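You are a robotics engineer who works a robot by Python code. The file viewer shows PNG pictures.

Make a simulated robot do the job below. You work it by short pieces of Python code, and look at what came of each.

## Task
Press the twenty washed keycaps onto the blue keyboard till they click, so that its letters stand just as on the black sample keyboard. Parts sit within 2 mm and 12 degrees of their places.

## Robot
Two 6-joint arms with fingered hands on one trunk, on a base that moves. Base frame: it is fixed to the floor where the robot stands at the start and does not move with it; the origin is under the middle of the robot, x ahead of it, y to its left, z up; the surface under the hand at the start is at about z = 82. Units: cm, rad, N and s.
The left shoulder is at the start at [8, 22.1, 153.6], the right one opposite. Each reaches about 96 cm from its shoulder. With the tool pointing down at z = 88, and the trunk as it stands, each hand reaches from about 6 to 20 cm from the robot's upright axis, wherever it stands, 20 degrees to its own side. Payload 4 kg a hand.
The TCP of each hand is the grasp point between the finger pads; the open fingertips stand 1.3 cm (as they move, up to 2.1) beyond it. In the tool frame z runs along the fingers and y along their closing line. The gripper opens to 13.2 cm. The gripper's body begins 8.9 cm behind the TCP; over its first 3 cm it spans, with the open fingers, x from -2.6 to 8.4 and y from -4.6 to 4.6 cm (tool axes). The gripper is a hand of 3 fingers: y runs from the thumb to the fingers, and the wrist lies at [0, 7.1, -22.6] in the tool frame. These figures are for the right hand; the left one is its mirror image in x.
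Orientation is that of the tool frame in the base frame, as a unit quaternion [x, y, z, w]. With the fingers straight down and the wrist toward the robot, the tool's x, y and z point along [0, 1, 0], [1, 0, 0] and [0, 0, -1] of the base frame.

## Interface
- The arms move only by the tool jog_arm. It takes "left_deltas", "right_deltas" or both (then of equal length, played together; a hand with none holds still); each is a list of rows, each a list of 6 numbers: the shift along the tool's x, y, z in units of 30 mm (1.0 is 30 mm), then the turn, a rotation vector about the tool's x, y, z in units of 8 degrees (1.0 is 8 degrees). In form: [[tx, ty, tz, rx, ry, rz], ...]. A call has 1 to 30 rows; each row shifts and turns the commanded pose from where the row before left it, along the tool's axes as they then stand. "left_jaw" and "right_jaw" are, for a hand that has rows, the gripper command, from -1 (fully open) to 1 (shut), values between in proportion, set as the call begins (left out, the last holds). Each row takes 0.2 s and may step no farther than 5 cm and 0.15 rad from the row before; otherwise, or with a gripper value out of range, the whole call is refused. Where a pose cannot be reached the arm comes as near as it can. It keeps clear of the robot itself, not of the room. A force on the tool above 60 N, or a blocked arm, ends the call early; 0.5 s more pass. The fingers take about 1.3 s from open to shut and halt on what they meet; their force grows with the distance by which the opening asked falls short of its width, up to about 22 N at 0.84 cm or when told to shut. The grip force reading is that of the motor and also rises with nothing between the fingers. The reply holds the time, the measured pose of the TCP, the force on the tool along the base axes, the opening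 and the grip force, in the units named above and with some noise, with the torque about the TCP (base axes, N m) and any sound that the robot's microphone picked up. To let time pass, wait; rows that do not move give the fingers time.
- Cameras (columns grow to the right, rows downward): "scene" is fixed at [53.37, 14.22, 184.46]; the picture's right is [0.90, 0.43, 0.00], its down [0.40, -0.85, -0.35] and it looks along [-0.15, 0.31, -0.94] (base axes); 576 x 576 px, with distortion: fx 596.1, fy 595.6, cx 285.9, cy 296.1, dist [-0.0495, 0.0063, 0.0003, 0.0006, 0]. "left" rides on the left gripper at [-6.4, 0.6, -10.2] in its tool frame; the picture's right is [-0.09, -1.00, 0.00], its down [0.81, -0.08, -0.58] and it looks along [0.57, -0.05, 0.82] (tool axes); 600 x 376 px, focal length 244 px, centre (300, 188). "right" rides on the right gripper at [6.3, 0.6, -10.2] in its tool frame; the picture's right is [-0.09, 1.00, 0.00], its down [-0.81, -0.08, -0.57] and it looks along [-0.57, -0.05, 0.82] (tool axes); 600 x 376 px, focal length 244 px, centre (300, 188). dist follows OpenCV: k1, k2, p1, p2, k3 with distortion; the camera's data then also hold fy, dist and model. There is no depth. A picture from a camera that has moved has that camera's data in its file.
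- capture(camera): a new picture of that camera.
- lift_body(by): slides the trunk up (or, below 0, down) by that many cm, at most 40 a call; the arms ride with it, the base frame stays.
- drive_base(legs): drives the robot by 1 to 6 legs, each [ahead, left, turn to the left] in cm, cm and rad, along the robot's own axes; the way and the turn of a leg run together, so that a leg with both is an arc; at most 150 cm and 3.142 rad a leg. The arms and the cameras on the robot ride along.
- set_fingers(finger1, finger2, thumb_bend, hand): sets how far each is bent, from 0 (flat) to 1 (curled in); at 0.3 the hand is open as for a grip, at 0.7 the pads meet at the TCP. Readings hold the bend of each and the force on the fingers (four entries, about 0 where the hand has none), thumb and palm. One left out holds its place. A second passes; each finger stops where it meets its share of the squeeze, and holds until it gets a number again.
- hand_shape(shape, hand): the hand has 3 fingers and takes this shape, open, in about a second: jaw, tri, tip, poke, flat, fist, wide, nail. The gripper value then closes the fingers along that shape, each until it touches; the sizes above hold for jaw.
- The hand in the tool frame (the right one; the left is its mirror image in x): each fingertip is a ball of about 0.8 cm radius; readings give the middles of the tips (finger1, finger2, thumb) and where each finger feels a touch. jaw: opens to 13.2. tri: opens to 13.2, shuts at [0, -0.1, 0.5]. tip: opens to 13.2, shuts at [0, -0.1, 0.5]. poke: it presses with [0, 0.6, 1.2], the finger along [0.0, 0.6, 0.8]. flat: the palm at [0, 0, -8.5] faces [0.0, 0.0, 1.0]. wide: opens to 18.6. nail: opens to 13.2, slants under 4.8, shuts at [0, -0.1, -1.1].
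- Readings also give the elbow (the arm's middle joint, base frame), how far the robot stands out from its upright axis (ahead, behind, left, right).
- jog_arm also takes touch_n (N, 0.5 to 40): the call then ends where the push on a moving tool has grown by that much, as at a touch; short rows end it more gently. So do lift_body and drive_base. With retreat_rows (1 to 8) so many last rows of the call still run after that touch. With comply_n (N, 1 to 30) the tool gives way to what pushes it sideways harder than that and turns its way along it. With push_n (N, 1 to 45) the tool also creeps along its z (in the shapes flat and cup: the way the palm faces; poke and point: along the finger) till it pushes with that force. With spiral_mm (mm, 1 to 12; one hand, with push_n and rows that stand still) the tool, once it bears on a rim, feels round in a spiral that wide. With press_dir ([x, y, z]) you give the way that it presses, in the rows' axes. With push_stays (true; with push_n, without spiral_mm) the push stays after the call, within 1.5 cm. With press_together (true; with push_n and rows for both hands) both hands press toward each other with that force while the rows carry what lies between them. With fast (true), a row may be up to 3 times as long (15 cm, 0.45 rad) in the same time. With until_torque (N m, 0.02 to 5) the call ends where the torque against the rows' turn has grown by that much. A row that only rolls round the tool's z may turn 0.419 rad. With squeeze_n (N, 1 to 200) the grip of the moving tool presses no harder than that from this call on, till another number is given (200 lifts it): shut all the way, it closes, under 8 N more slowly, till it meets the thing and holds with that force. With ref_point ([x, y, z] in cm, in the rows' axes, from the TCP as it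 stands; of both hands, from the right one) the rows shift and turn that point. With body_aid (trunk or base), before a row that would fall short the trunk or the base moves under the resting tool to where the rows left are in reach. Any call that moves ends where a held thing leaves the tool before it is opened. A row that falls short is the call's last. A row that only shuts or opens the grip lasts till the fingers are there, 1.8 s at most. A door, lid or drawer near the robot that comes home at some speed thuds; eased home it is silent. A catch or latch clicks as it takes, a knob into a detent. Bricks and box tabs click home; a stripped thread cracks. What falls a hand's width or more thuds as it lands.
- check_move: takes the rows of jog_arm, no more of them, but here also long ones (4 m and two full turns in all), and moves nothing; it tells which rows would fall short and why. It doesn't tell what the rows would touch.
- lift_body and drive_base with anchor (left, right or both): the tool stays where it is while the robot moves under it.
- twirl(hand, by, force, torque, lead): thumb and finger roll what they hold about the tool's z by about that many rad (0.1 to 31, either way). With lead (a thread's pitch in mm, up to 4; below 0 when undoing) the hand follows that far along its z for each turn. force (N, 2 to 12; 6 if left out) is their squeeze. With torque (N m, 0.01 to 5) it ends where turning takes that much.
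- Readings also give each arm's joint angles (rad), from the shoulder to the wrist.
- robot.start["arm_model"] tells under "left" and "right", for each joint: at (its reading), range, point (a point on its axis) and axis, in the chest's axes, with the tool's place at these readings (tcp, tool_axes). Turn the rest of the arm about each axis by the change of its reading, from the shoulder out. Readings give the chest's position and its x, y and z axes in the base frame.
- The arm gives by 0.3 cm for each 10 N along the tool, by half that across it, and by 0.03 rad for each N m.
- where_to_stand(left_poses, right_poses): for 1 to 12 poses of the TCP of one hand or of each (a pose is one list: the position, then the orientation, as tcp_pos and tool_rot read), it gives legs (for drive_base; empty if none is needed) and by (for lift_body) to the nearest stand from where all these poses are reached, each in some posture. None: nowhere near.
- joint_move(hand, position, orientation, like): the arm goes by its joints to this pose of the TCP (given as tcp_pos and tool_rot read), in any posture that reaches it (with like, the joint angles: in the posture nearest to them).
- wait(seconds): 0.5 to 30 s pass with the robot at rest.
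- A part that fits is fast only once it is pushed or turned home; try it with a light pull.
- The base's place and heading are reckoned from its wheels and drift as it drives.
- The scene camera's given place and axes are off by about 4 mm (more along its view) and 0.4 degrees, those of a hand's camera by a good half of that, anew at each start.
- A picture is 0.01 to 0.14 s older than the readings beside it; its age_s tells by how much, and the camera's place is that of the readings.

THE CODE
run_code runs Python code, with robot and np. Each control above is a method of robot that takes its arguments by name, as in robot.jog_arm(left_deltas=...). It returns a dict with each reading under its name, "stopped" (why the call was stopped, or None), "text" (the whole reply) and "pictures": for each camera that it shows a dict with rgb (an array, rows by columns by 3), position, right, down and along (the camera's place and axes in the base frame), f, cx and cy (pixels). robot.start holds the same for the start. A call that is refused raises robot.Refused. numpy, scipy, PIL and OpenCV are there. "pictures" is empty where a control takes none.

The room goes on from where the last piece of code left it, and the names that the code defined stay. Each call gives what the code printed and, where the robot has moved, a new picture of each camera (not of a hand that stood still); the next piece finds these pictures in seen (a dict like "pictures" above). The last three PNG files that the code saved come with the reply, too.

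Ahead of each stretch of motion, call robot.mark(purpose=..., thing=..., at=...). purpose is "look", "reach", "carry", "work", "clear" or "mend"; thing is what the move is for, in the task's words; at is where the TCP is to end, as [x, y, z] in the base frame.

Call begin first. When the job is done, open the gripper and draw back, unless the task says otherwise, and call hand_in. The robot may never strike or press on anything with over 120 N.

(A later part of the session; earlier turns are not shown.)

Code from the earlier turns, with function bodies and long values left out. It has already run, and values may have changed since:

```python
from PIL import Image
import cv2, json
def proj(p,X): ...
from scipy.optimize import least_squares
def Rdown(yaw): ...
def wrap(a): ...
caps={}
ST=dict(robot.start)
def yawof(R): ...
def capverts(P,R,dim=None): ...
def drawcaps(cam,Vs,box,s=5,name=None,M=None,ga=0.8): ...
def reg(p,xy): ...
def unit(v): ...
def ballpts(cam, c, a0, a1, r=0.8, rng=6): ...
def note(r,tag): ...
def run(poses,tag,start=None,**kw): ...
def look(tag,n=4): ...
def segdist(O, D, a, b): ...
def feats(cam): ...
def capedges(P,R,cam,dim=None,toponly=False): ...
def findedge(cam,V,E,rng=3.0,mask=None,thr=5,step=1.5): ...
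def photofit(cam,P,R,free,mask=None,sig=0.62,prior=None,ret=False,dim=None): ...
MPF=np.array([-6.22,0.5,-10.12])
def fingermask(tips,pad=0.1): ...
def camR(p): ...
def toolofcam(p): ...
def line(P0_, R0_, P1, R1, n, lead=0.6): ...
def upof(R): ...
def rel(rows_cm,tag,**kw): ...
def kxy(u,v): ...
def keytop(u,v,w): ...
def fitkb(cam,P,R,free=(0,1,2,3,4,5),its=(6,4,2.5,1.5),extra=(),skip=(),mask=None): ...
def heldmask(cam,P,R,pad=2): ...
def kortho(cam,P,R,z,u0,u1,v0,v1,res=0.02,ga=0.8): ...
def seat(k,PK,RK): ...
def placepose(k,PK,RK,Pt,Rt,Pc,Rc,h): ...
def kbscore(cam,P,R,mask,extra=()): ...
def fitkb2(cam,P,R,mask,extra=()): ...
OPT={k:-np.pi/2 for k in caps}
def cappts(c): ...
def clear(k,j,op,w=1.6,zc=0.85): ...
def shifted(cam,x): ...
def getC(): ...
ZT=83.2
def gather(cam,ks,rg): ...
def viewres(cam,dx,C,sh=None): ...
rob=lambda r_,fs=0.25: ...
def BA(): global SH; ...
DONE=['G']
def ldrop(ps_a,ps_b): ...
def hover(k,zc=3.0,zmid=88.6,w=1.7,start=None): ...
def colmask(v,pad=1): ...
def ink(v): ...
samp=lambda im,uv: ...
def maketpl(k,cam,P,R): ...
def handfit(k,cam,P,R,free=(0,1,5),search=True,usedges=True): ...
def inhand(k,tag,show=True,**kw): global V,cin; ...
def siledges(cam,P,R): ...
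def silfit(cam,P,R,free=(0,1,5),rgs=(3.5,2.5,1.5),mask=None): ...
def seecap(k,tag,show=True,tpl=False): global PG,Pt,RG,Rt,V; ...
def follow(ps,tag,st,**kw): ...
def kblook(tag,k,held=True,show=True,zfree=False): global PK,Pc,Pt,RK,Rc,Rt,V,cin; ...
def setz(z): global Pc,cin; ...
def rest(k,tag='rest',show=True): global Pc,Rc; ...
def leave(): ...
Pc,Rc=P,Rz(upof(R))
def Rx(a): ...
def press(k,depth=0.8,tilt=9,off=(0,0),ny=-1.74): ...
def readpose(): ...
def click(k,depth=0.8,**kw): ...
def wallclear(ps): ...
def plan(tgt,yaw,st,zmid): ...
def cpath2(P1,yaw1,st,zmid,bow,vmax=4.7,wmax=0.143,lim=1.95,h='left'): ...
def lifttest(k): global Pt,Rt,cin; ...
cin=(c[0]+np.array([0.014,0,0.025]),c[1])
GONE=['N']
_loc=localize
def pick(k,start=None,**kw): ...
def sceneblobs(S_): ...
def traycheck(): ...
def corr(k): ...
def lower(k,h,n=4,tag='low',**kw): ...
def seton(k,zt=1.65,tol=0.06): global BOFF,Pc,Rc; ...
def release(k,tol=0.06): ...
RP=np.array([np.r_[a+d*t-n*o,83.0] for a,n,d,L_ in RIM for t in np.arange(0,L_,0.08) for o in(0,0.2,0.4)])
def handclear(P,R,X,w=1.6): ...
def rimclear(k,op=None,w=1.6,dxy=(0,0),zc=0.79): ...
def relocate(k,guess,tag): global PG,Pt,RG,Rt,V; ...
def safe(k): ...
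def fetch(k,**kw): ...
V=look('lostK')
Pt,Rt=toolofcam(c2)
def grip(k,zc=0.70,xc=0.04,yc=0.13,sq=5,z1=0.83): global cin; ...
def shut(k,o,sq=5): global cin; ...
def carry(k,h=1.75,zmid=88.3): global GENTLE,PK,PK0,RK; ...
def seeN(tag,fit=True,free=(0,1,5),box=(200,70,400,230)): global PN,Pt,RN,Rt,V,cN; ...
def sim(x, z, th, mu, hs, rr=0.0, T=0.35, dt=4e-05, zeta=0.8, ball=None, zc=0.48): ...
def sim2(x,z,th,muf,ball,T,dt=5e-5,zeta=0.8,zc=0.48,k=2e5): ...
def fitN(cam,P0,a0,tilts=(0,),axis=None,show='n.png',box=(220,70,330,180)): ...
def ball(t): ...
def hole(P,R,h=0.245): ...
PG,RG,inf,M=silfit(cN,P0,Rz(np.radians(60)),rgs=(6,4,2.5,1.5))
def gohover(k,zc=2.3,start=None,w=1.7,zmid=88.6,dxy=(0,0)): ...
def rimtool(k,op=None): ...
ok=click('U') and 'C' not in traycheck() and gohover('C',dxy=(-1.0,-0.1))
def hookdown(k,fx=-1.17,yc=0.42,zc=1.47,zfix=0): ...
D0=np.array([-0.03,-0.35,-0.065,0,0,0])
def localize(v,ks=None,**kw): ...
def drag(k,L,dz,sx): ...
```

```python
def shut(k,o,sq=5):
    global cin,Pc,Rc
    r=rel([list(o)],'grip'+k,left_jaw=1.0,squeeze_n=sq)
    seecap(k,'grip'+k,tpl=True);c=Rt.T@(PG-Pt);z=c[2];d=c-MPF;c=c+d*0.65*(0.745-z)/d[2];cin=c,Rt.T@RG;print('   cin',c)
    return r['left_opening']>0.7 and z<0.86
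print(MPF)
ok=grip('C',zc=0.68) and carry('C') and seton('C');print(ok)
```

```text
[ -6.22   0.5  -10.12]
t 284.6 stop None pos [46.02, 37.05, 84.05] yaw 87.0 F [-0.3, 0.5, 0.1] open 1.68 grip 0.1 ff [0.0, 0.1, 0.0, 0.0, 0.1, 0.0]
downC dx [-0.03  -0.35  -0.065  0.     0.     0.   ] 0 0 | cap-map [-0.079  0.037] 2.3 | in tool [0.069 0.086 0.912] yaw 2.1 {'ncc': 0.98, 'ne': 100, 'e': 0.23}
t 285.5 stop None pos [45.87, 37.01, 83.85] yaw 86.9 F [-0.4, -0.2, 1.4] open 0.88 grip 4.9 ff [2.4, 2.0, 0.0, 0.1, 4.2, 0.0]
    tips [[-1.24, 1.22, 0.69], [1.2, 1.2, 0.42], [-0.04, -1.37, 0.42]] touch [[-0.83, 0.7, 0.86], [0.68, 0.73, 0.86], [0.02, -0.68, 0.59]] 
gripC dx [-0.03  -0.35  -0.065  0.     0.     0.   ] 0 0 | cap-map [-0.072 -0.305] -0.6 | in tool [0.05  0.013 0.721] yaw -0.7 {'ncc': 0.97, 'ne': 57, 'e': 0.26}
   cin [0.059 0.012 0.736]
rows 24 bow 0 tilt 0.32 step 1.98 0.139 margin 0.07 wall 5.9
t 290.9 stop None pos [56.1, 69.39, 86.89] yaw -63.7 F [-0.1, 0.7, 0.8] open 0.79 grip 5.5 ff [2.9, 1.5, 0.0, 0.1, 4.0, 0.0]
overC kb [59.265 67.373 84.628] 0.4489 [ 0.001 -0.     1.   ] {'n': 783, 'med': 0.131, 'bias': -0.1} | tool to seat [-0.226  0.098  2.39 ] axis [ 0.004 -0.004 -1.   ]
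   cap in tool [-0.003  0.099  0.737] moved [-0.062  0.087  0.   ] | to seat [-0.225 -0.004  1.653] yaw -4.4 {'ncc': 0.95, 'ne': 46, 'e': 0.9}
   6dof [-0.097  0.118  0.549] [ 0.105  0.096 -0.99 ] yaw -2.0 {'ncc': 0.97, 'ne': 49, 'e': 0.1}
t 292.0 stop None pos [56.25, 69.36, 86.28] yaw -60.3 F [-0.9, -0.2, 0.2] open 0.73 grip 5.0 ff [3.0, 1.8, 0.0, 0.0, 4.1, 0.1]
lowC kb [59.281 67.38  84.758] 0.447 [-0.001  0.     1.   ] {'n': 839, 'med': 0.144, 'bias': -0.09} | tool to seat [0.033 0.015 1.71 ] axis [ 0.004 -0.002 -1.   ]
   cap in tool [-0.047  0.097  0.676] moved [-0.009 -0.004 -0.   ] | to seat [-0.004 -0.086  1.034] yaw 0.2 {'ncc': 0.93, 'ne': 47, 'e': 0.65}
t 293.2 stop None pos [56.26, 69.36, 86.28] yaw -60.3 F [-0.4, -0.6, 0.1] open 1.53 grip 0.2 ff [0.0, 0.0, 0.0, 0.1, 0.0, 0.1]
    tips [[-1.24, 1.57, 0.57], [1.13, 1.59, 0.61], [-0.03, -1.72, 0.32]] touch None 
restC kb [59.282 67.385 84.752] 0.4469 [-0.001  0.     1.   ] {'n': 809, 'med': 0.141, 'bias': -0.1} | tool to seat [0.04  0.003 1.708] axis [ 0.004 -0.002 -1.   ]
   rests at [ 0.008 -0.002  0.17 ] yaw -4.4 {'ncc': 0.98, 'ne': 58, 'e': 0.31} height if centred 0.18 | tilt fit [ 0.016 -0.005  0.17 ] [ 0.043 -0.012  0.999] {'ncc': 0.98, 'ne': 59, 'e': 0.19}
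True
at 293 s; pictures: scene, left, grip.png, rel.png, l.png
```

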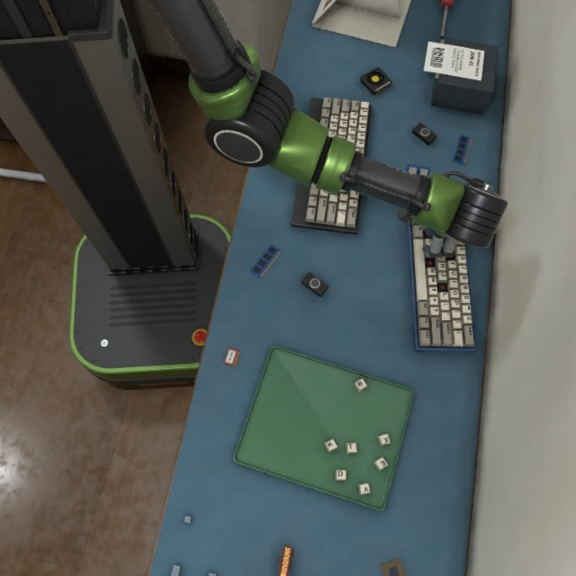

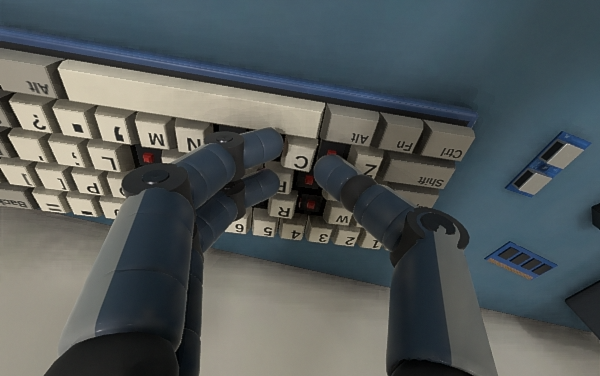

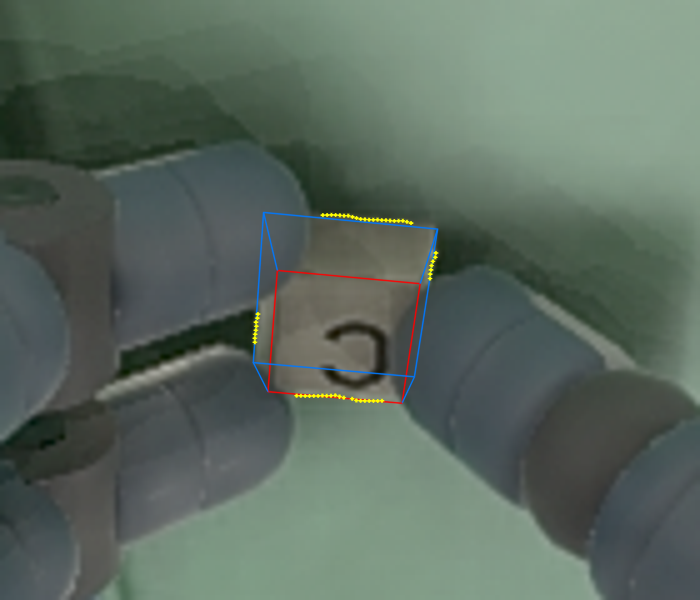

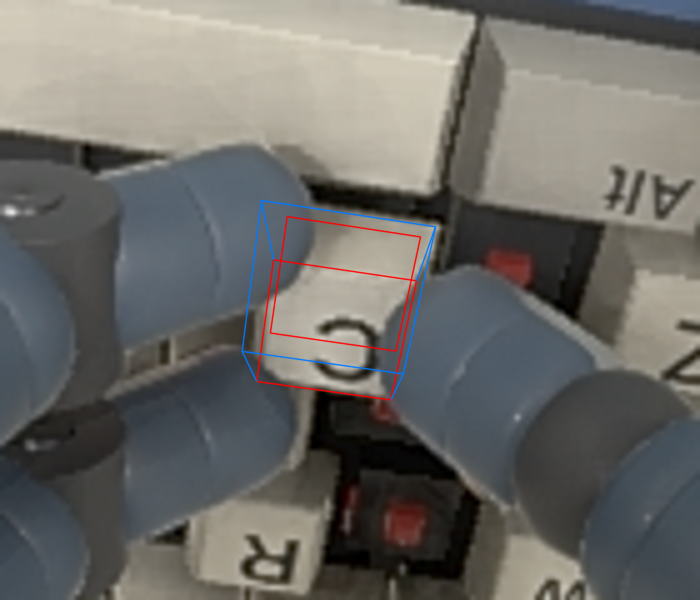

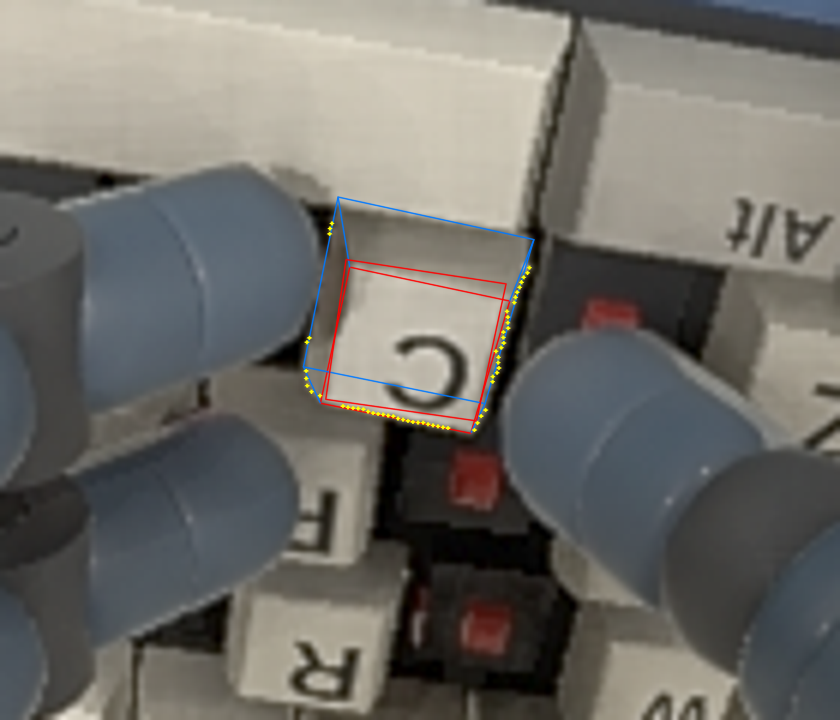

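```python
ok=click('C') and 'B' not in traycheck() and gohover('B',dxy=(1.1,0.0));print(ok,DONE)
if ok:
    zr=ST['left_tcp_pos'][2]-83.18;zc_=(Rt.T@(PG-Pt))[2];print('z by reading',zr,'by camera',zc_)
    r=hookdown('B',fx=1.23,yc=0.38,zc=1.45,zfix=0.35*(zr-zc_))
```

```text
t 296.4 stop None pos [56.84, 68.2, 86.63] yaw -60.2 F [0.6, -1.0, -0.6] open 1.54 grip 0.0 ff [0.1, 0.0, 0.0, 0.0, 0.0, 0.1]
   heard snap
tray 7 blobs; off: []
rows 18 bow 0 tilt 0.31 step 2.03 0.142 margin 0.06 wall 5.7
t 300.5 stop None pos [56.67, 39.45, 85.6] yaw 56.2 F [0.1, -0.2, -0.2] open 1.65 grip 0.1 ff [0.0, 0.1, 0.1, 0.0, 0.1, 0.0]
   (few marks: dz -0.06 -> -0.06)
hoverB dx [-0.137 -0.14  -0.061 -0.     0.    -0.001] 189 0.19 | cap-map [ 0.03  -0.041] -0.1 | in tool [1.152 0.016 2.339] yaw -0.1 {'ne': 99, 'e': 0.12, 'b': 0.15}
True ['G', 'J', 'H', 'M', 'Y', 'R', 'I', 'W', 'S', 'F', 'N', 'U', 'C']
z by reading 2.4199999999999875 by camera 2.3393529966714954
t 301.8 stop None pos [56.56, 39.17, 84.59] yaw 55.9 F [-0.7, 0.2, -0.8] open 1.65 grip 0.1 ff [0.0, 0.0, 0.1, 0.1, 0.0, 0.0]
    tips [[-1.21, 1.72, 0.49], [1.2, 1.58, 0.48], [0.04, -1.61, 0.32]] touch None 
   (few marks: dz -0.02 -> -0.04)
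hookB dx [-0.11  -0.115 -0.04  -0.     0.     0.001] 168 0.2 | cap-map [ 0.02  -0.088] -0.6 | in tool [1.189 0.369 1.396] yaw -0.6 {'ncc': 0.98, 'ne': 90, 'e': 0.24}
at 302 s; pictures: scene, left, hove.png, hook.png
```

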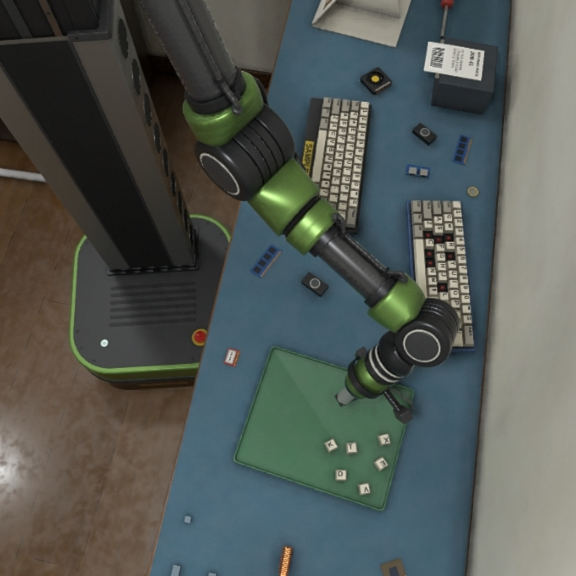

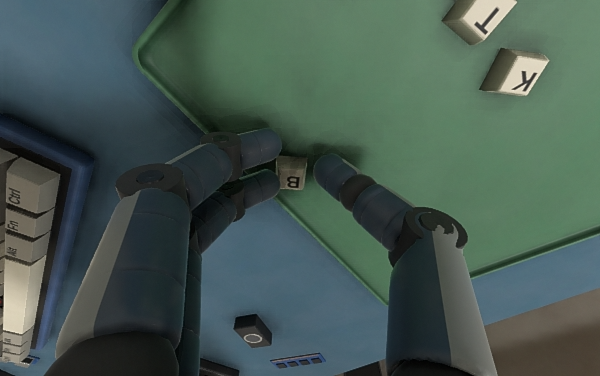

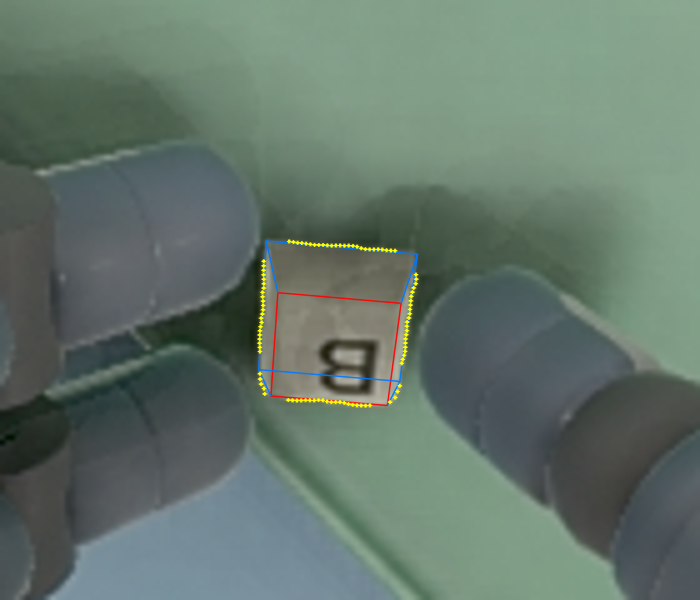

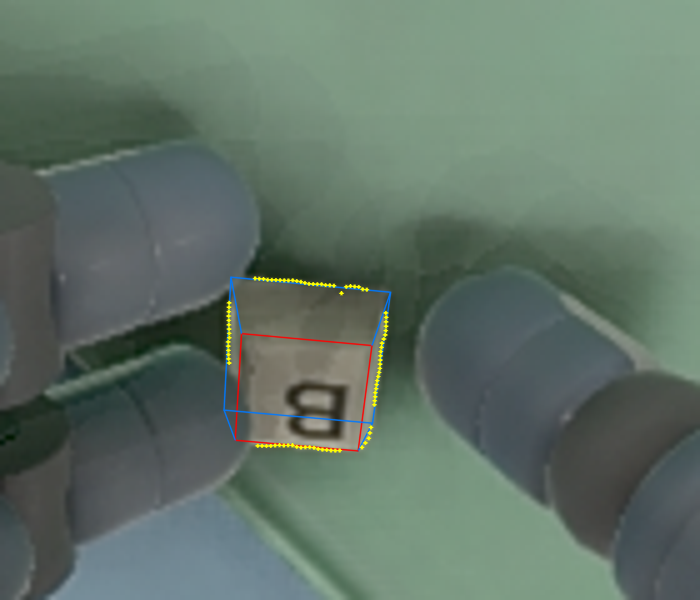

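```python
r=drag('B',2.65,0.0,1.16)
ok=not r['stopped'] and rimclear('B',zc=0.72)>0.1 and np.abs((Rt.T@(PG-Pt))[:2]).max()<0.5 and abs(wrap(upof(RG)+OPT['B']-yawof(Rt)))<0.25
ok=ok and grip('B',zc=0.68) and carry('B') and seton('B');print(ok)
```

```text
t 304.3 stop None pos [54.55, 38.09, 84.91] yaw 55.9 F [-0.3, 0.0, 0.5] open 1.65 grip 0.0 ff [0.0, 0.0, 0.0, 0.1, 0.0, 0.0]
    tips [[-1.21, 1.72, 0.49], [1.2, 1.58, 0.48], [0.04, -1.61, 0.32]] touch None 
   (few marks: dz 0.07 -> -0.01)
dragB dx [-0.141 -0.174 -0.015 -0.     0.     0.   ] 122 0.17 in tool [0.155 0.272 1.666] yaw 0.8 {'ncc': 0.97, 'ne': 83, 'e': 0.23} rim 0.29
t 305.6 stop None pos [54.37, 38.12, 83.99] yaw 56.9 F [0.4, 0.4, 0.7] open 1.65 grip 0.1 ff [0.0, 0.0, 0.1, 0.0, 0.0, 0.0]
   (few marks: dz 0.05 -> -0.00)
downB dx [-0.328 -0.335 -0.001 -0.001  0.    -0.001] 181 0.2 | cap-map [ 0.002 -0.046] -1.1 | in tool [0.002 0.123 0.761] yaw -1.1 {'ncc': 0.97, 'ne': 98, 'e': 0.2}
t 306.6 stop None pos [54.38, 38.15, 83.98] yaw 56.9 F [-1.3, 0.0, 1.2] open 0.94 grip 5.1 ff [2.6, 2.2, 0.0, 0.1, 5.5, 0.0]
    tips [[-1.17, 1.21, 0.49], [1.23, 1.3, 0.46], [-0.07, -1.22, 0.41]] touch [[-0.8, 0.81, 0.7], [0.67, 0.79, 0.73], [-0.03, -0.62, 0.54]] 
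   (few marks: dz -0.01 -> -0.04)
gripB dx [-0.355 -0.366 -0.038 -0.001 -0.    -0.001] 158 0.17 | cap-map [0.045 0.021] -3.3 | in tool [-0.001  0.212  0.71 ] yaw -3.3 {'ncc': 0.96, 'ne': 54, 'e': 0.54}
   cin [0.012 0.212 0.733]
rows 20 bow 0 tilt 0.30 step 2.03 0.138 margin 0.07 wall 4.8
t 311.5 stop None pos [57.39, 66.09, 86.67] yaw -61.1 F [0.2, 0.8, -0.9] open 0.82 grip 5.4 ff [2.4, 2.1, 0.0, 0.1, 3.9, 0.0]
overB kb [59.199 67.455 84.624] 0.4474 [ 0.    -0.001  1.   ] {'n': 782, 'med': 0.159, 'bias': -0.12} | tool to seat [-0.368  0.328  2.147] axis [ 0.003 -0.012 -1.   ]
   cap in tool [-0.066  0.222  0.733] moved [-0.078  0.011 -0.   ] | to seat [-0.42   0.094  1.417] yaw -1.6 {'ncc': 0.97, 'ne': 51, 'e': 0.08}
   6dof [-0.053  0.232  0.749] [ 0.011  0.051 -0.999] yaw -2.9 {'ncc': 0.97, 'ne': 53, 'e': 0.1}
t 313.3 stop None pos [57.81, 66.08, 86.08] yaw -59.9 F [-1.1, -0.5, -0.1] open 0.82 grip 5.5 ff [2.4, 2.1, 0.1, 0.1, 3.9, 0.1]
lowB kb [59.176 67.492 84.58 ] 0.4473 [ 0.002 -0.     1.   ] {'n': 857, 'med': 0.149, 'bias': -0.12} | tool to seat [-0.033  0.12   1.597] axis [ 0.001 -0.002 -1.   ]
   cap in tool [-0.1    0.226  0.673] moved [-0.     0.002  0.   ] | to seat [-0.114 -0.114  0.925] yaw 0.0 {'ncc': 0.97, 'ne': 51, 'e': 0.1}
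t 313.7 stop None pos [57.85, 66.25, 86.12] yaw -59.9 F [-0.1, 0.5, -0.1] open 0.82 grip 5.0 ff [2.5, 2.1, 0.1, 0.0, 3.9, 0.1]
    tips [[-1.17, 1.21, 0.49], [1.2, 1.19, 0.49], [-0.07, -1.22, 0.41]] touch [[-0.76, 0.88, 0.73], [0.72, 1.0, 0.98], [0.07, -0.43, 0.65]] 
trimB kb [59.312 67.54  84.585] 0.4462 [ 0.002 -0.     1.   ] {'n': 887, 'med': 0.145, 'bias': -0.13} | tool to seat [0.043 0.164 1.61 ] axis [ 0.002 -0.002 -1.   ]
   cap in tool [-0.102  0.226  0.673] moved [-0.002  0.002 -0.   ] | to seat [-0.04  -0.071  0.937] yaw -0.3 {'ncc': 0.97, 'ne': 50, 'e': 0.09}
t 314.7 stop None pos [57.86, 66.27, 86.12] yaw -59.9 F [0.2, 0.3, -0.5] open 1.46 grip 0.1 ff [0.0, 0.0, 0.0, 0.1, 0.0, 0.0]
    tips [[-1.23, 1.65, 0.49], [1.23, 1.52, 0.44], [-0.05, -1.68, 0.4]] touch None 
restB kb [59.313 67.543 84.582] 0.4464 [ 0.001 -0.001  1.   ] {'n': 877, 'med': 0.149, 'bias': -0.12} | tool to seat [0.058 0.178 1.615] axis [ 0.002 -0.002 -1.   ]
   rests at [-0.06   0.008  0.17 ] yaw -2.6 {'ncc': 0.98, 'ne': 46, 'e': 0.11} height if centred 0.06 | tilt fit [-0.062  0.006  0.17 ] [-0.011 -0.006  1.   ] {'ncc': 0.98, 'ne': 46, 'e': 0.09}
True
at 315 s; pictures: scene, left, grip.png, rel.png, l.png
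```

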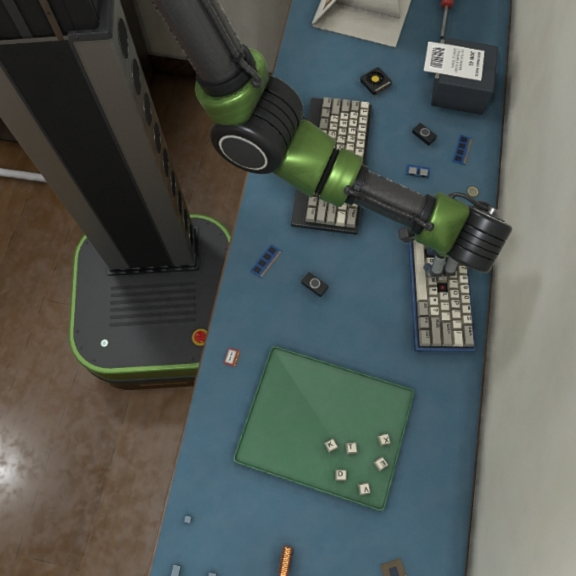

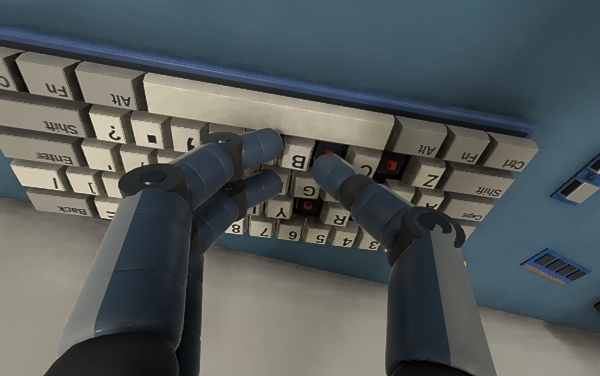

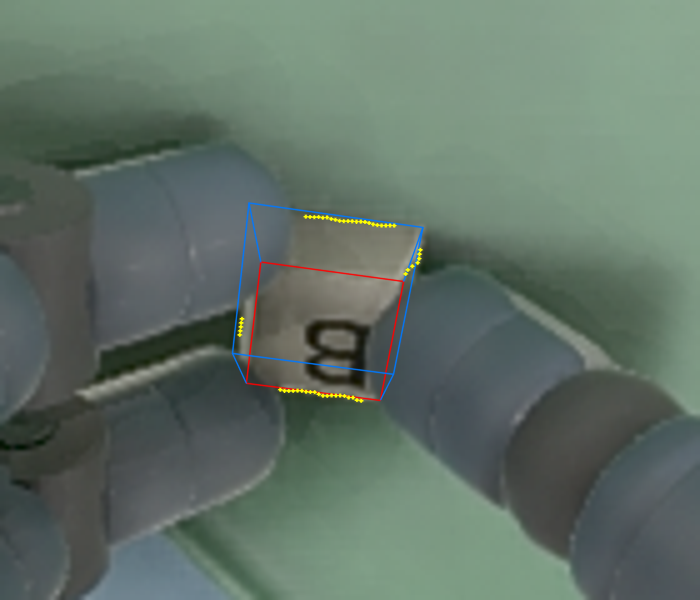

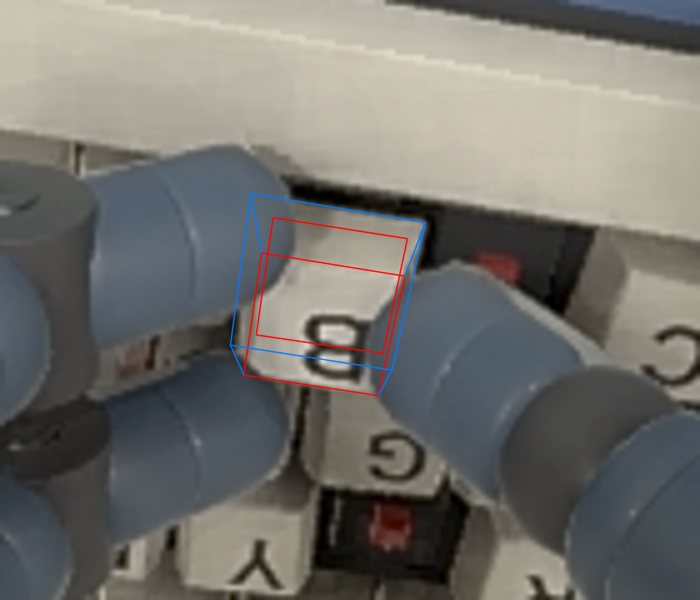

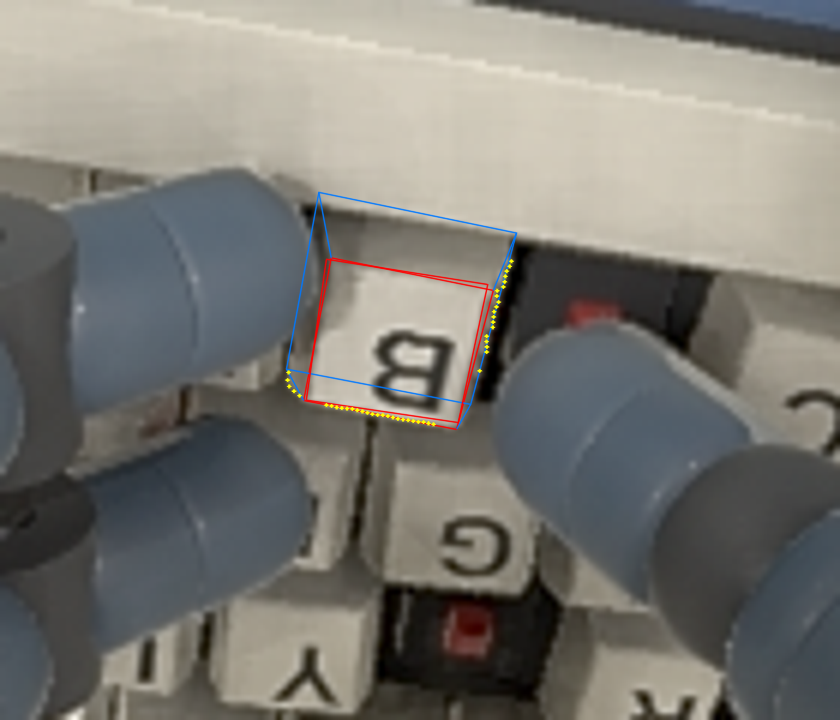

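```python
def grip(k,zc=0.69,xc=0.03,yc=0.13,sq=5,z1=0.83,y1=None,x1=None):
    R1=Rdown(upof(RG)+OPT[k]);P1=PG-R1@np.array([xc if x1 is None else x1,yc if y1 is None else y1,z1])
    robot.mark(purpose='reach',thing='keycap '+k,at=[float(x) for x in P1-[0,0,z1-zc]])
    r=run(line(Pt,Rt,P1,R1,4),'down'+k,start=(Pt,Rt))
    seecap(k,'down'+k,tpl=True,show=False);o=Rt.T@(PG-Pt)-[xc,yc,zc]
    if max(r['left_finger forces'])>0.6:
        print('touching',r.get('left_touch'),r['left_finger forces'])
        if o[2]>0.15 or max(r['left_finger forces'])>4:return False
    if y1 is not None and abs(o[1])<0.45: o[1]=max(o[1],0)
    if np.abs(o[:2]).max()>0.25 or abs(o[2])>0.35:return False
    o[np.abs(o)<0.03]=0
    return shut(k,o,sq)
for k in 'XE':
    R=Rdown(caps[k]['up']+OPT[k]);print(k,[round(rimclear(k,zc=0.75,w=1.55,dxy=(R@[0,d,0])[:2]),2) for d in (0,0.1,0.2,0.3)])
ok=click('B') and 'X' not in traycheck() and gohover('X',w=1.6,dxy=(0,-0.2));print(ok,DONE)
if ok:
    c2=shifted(V,V['dx']);im=drawcaps(c2,[capverts(PG,RG)],(220,90,400,240),5,None,ga=0.6)
    for q in proj(c2,RP[np.linalg.norm(RP[:,:2]-PG[:2],axis=1)<5]): cv2.circle(im,tuple(int(round(a)) for a in (q-[220,90]+0.5)*5-0.5),1,(255,0,255),-1)
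    Image.fromarray(im).save('hove.png')
```

```text
X [np.float64(-0.04), np.float64(-0.02), np.float64(0.03), np.float64(0.1)]
E [np.float64(-0.04), np.float64(-0.03), np.float64(-0.01), np.float64(0.04)]
t 317.8 stop None pos [58.52, 64.86, 86.94] yaw -60.2 F [0.0, -0.3, -0.3] open 1.6 grip 0.1 ff [0.0, 0.0, 0.1, 0.0, 0.0, 0.0]
   heard snap
tray 6 blobs; off: []
rows 14 bow 0 tilt 0.00 step 2.91 0.131 margin 0.29 wall 5.3
t 321.5 stop None pos [62.96, 33.49, 85.61] yaw -141.3 F [0.1, 0.4, 0.9] open 1.58 grip 0.0 ff [0.0, 0.0, 0.0, 0.0, 0.0, 0.0]
   (few marks: dz 0.08 -> -0.00)
hoverX dx [-0.012 -0.046 -0.003 -0.    -0.     0.001] 140 0.17 | cap-map [-0.074 -0.003] 0.9 | in tool [0.191 0.172 2.37 ] yaw 0.8 {'ne': 76, 'e': 0.13, 'b': 0.14}
True ['G', 'J', 'H', 'M', 'Y', 'R', 'I', 'W', 'S', 'F', 'N', 'U', 'C', 'B']
at 322 s; pictures: scene, left, hove.png
```

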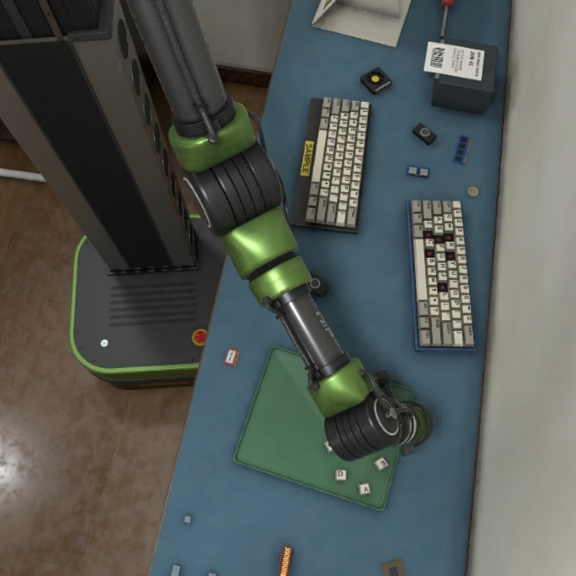

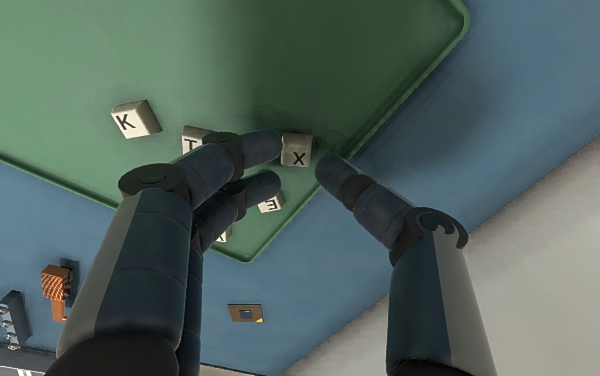

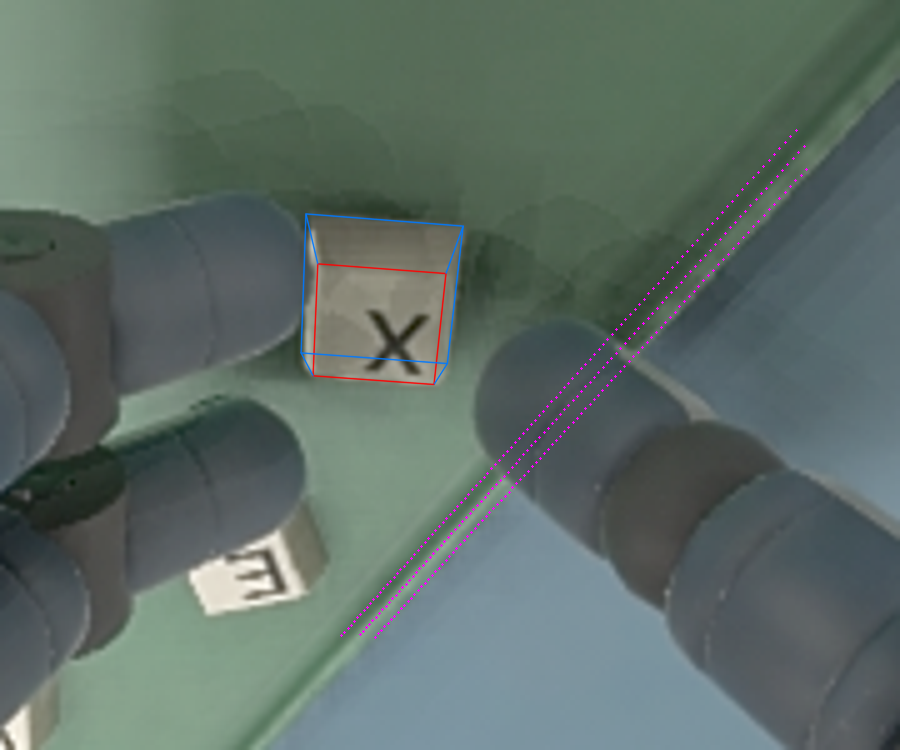

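```python
ok=grip('X',y1=-0.12) and carry('X') and seton('X');print(ok)
```

```text
t 322.7 stop None pos [62.83, 33.24, 84.17] yaw -140.9 F [-0.1, -0.2, -0.8] open 1.58 grip 0.0 ff [0.0, 0.0, 0.0, 0.0, 0.0, 0.0]
   (few marks: dz -0.05 -> -0.06)
downX dx [ 0.091 -0.109 -0.058 -0.    -0.    -0.   ] 164 0.17 | cap-map [-0.044  0.027] 0.1 | in tool [ 0.041 -0.05   0.862] yaw -0.5 {'ncc': 0.97, 'ne': 97, 'e': 0.36}
t 323.4 stop None pos [63.05, 33.13, 83.86] yaw -140.8 F [0.6, 1.0, 1.8] open 0.8 grip 4.8 ff [2.4, 1.6, 0.1, 0.1, 4.4, 0.0]
    tips [[-1.2, 1.32, 0.49], [1.18, 1.18, 0.43], [-0.07, -1.36, 0.46]] touch [[-0.98, 0.82, 0.79], [0.77, 0.75, 0.88], [0.03, -0.74, 0.71]] 
   (few marks: dz 0.00 -> -0.03)
gripX dx [ 0.005 -0.029 -0.031 -0.001  0.    -0.   ] 165 0.14 | cap-map [-0.205 -0.143] -0.8 | in tool [-0.028  0.123  0.726] yaw -1.4 {'ncc': 0.98, 'ne': 60, 'e': 0.4}
   cin [-0.021  0.123  0.738]
rows 15 bow 0 tilt 0.00 step 3.71 0.130 margin 0.35 wall 6.0
t 327.4 stop None pos [55.37, 71.12, 87.13] yaw -62.9 F [0.4, -0.5, 0.0] open 0.85 grip 5.4 ff [2.6, 2.1, 0.1, 0.0, 4.4, 0.1]
overX kb [59.301 67.55  84.685] 0.4481 [ 0.001 -0.001  1.   ] {'n': 796, 'med': 0.141, 'bias': -0.11} | tool to seat [-0.084  0.037  2.606] axis [ 0.002  0.002 -1.   ]
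   cap in tool [-0.036  0.207  0.738] moved [-0.015  0.084 -0.   ] | to seat [-0.113 -0.17   1.867] yaw -2.7 {'ncc': 0.98, 'ne': 51, 'e': 0.25}
   6dof [-0.099  0.219  0.624] [ 0.011  0.069 -0.998] yaw -2.8 {'ncc': 0.98, 'ne': 52, 'e': 0.1}
t 328.7 stop None pos [55.27, 71.24, 86.18] yaw -60.5 F [-0.6, 0.0, -0.3] open 0.86 grip 5.4 ff [2.6, 2.1, 0.1, 0.0, 4.6, 0.1]
lowX kb [59.11  67.466 84.604] 0.4486 [ 0.001 -0.001  1.   ] {'n': 803, 'med': 0.143, 'bias': -0.12} | tool to seat [0.067 0.114 1.634] axis [ 0.    -0.005 -1.   ]
   cap in tool [-0.068  0.215  0.678] moved [0.002 0.006 0.   ] | to seat [ 0.013 -0.108  0.957] yaw -0.7 {'ncc': 0.98, 'ne': 49, 'e': 0.09}
t 329.3 stop None pos [55.25, 71.25, 86.21] yaw -60.6 F [0.1, 0.3, 0.6] open 0.86 grip 4.9 ff [2.5, 2.1, 0.1, 0.0, 4.5, 0.0]
    tips [[-1.2, 1.32, 0.49], [1.18, 1.18, 0.43], [-0.01, -1.13, 0.4]] touch [[-0.8, 0.83, 0.73], [0.73, 0.87, 1.0], [-0.06, -0.56, 0.56]] 
trimX kb [59.107 67.478 84.604] 0.4485 [ 0.001 -0.     1.   ] {'n': 793, 'med': 0.136, 'bias': -0.12} | tool to seat [0.05  0.126 1.663] axis [-0.001 -0.002 -1.   ]
   cap in tool [-0.068  0.215  0.678] moved [0.002 0.006 0.   ] | to seat [-0.005 -0.094  0.985] yaw -0.8 {'ncc': 0.98, 'ne': 49, 'e': 0.06}
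t 329.8 stop None pos [55.49, 71.31, 86.34] yaw -60.6 F [-0.3, -0.1, 0.0] open 0.86 grip 5.0 ff [2.6, 2.1, 0.0, 0.1, 4.4, 0.1]
    tips [[-1.2, 1.32, 0.49], [1.18, 1.18, 0.43], [-0.01, -1.13, 0.4]] touch [[-0.84, 0.77, 0.72], [0.69, 0.86, 0.97], [-0.02, -0.53, 0.61]] 
trimX kb [59.211 67.503 84.642] 0.4474 [-0.001 -0.001  1.   ] {'n': 799, 'med': 0.146, 'bias': -0.12} | tool to seat [0.037 0.196 1.681] axis [-0.001 -0.002 -1.   ]
   cap in tool [-0.069  0.214  0.678] moved [0.001 0.005 0.   ] | to seat [-0.019 -0.024  1.004] yaw -0.7 {'ncc': 0.98, 'ne': 48, 'e': 0.08}
t 330.8 stop None pos [55.48, 71.32, 86.34] yaw -60.6 F [0.2, -0.3, -0.3] open 1.39 grip 0.0 ff [0.0, 0.1, 0.0, 0.0, 0.0, 0.0]
    tips [[-1.16, 1.62, 0.49], [1.24, 1.52, 0.48], [0.06, -1.65, 0.47]] touch None 
restX kb [59.213 67.503 84.65 ] 0.4473 [-0.001 -0.001  1.   ] {'n': 816, 'med': 0.141, 'bias': -0.11} | tool to seat [0.029 0.21  1.683] axis [-0.001 -0.002 -1.   ]
   rests at [-0.027 -0.014  0.17 ] yaw 2.9 {'ncc': 0.99, 'ne': 52, 'e': 0.14} height if centred 0.12 | tilt fit [-0.028 -0.017  0.17 ] [ 0.    -0.009  1.   ] {'ncc': 0.99, 'ne': 55, 'e': 0.13}
True
at 331 s; pictures: scene, left, grip.png, rel.png, l.png
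```

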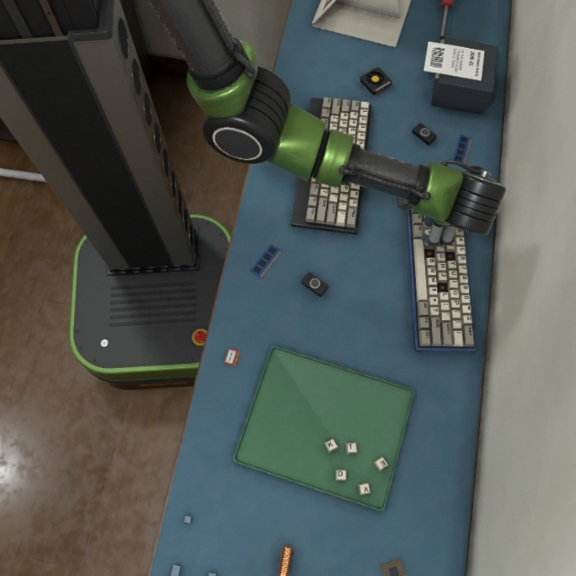

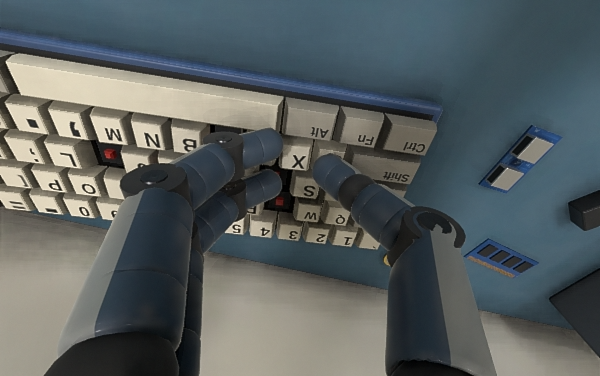

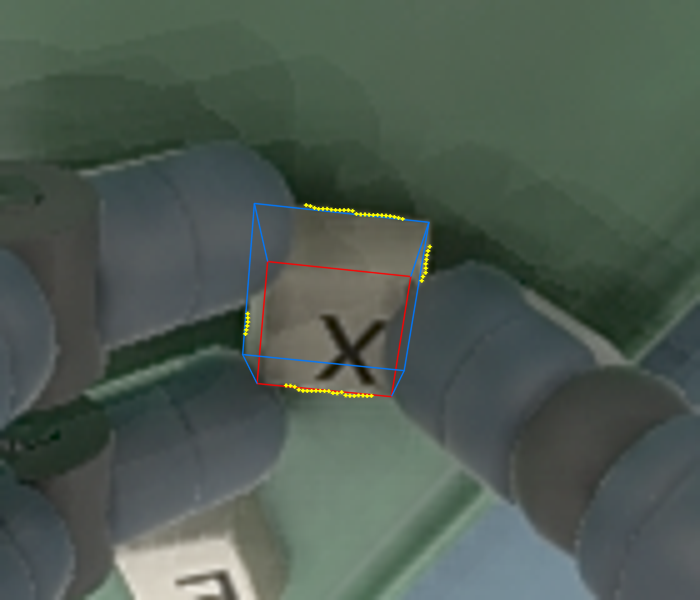

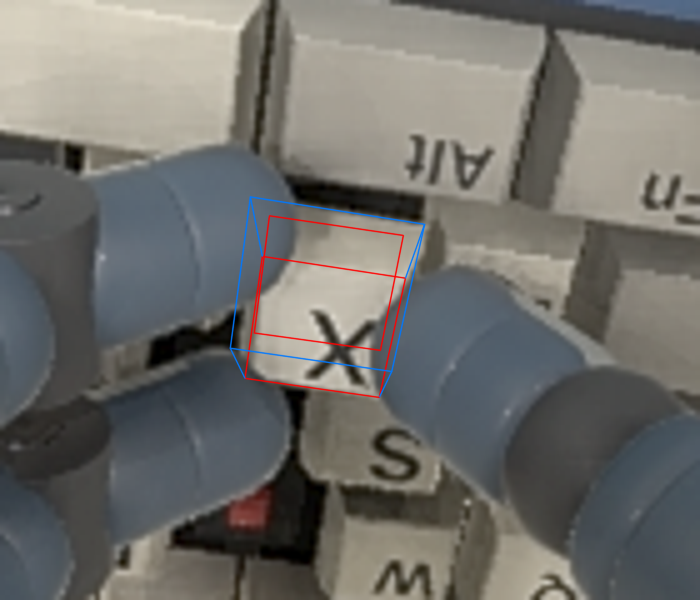

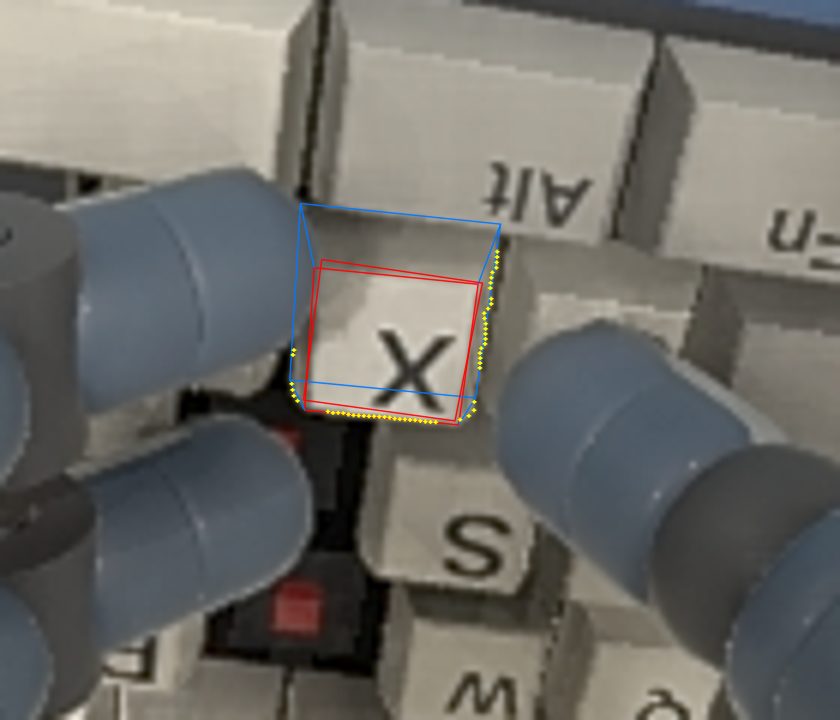

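```python
R=Rdown(caps['K']['up']+OPT['K']);c0=dict(caps['K']);out=[]
for d in (0,0.4,0.7,1.0,1.3):
    q=R@[0,-d,0];caps['K'].update(x=c0['x']+q[0],y=c0['y']+q[1]);out.append((d,round(clear('K','T',OPT['K'],zc=0.72),2),round(clear('K','D',OPT['K'],zc=0.72),2)))
caps['K'].update(c0);print(out)
Ph=np.array([c0['x'],c0['y'],ZT])-R@[-1.17,0.42,1.45];print('hook pose clearance to T',handclear(Ph,R,cappts(caps['T'])+[0,0,ZT],1.7))
ok=click('X') and 'K' not in traycheck() and gohover('K',dxy=(-1.0,-0.1));print(ok,DONE)
if ok:
    zr=ST['left_tcp_pos'][2]-83.18;zc_=(Rt.T@(PG-Pt))[2];print('z by reading',zr,'by camera',zc_)
    d=Rt.T@(PG-Pt)-[-1.17,0.36,1.38]
    robot.mark(purpose='work',thing='keycap K (draw it away from T)',at=[float(x) for x in Pt+Rt@(d+[0,-1.3,0])])
    rows=[d*[0.45,0.45,0.25],d*[0.45,0.45,0.42],d*[0.1,0.1,0.27],d*[0,0,0.06]+[0,-0.12,0],[0,-0.35,0],[0,-0.45,0],[0,-0.33,0],[0,-0.12,0],[-0.1,0.3,-0.03],[-0.55,0.25,-0.07],[-0.55,0.05,-0.03]]
    r=rel(rows,'dragK',touch_n=4);relocate('K',(0.05,0.13),'dragK');print('to T',clear('K','T',OPT['K'],zc=0.72))
```

```text
[(0, np.float64(-0.24), np.float64(2.77)), (0.4, np.float64(0.06), np.float64(2.6)), (0.7, np.float64(0.28), np.float64(2.46)), (1.0, np.float64(0.5), np.float64(2.33)), (1.3, np.float64(0.72), np.float64(2.2))]
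hook pose clearance to T 0.997197361844188
t 334.0 stop None pos [56.19, 69.94, 86.82] yaw -60.6 F [0.2, 0.5, -0.3] open 1.52 grip 0.1 ff [0.0, 0.0, 0.0, 0.1, 0.0, 0.0]
   heard snap
tray 5 blobs; off: []
rows 19 bow 0 tilt 0.31 step 2.75 0.134 margin 0.06 wall 6.1
t 338.3 stop None pos [54.67, 29.17, 85.37] yaw 53.2 F [-0.1, -0.7, -0.3] open 1.71 grip 0.1 ff [0.0, 0.1, 0.0, 0.0, 0.0, 0.0]
   (few marks: dz -0.12 -> -0.10)
hoverK dx [-0.292 -0.196 -0.1   -0.     0.     0.   ] 216 0.23 | cap-map [0.005 0.012] 0.9 | in tool [-1.039  0.037  2.173] yaw 1.3 {'ne': 101, 'e': 0.13, 'b': -0.3}
True ['G', 'J', 'H', 'M', 'Y', 'R', 'I', 'W', 'S', 'F', 'N', 'U', 'C', 'B', 'X']
z by reading 2.1899999999999977 by camera 2.17253613618015
t 341.3 stop None pos [54.85, 27.61, 84.76] yaw 53.7 F [0.3, -0.4, -0.4] open 1.71 grip 0.0 ff [0.1, 0.0, 0.0, 0.1, 0.1, 0.0]
    tips [[-1.14, 1.67, 0.54], [1.16, 1.58, 0.52], [0.05, -1.78, 0.34]] touch None 
   (few marks: dz -0.07 -> -0.07)
dragK dx [-0.158 -0.273 -0.065 -0.    -0.     0.001] 128 0.15 in tool [0.089 0.143 1.612] yaw 0.6 {'ncc': 0.98, 'ne': 85, 'e': 0.31} rim 3.58
to T 0.5433534501273252
at 341 s; pictures: scene, left, hove.png, l.png
```

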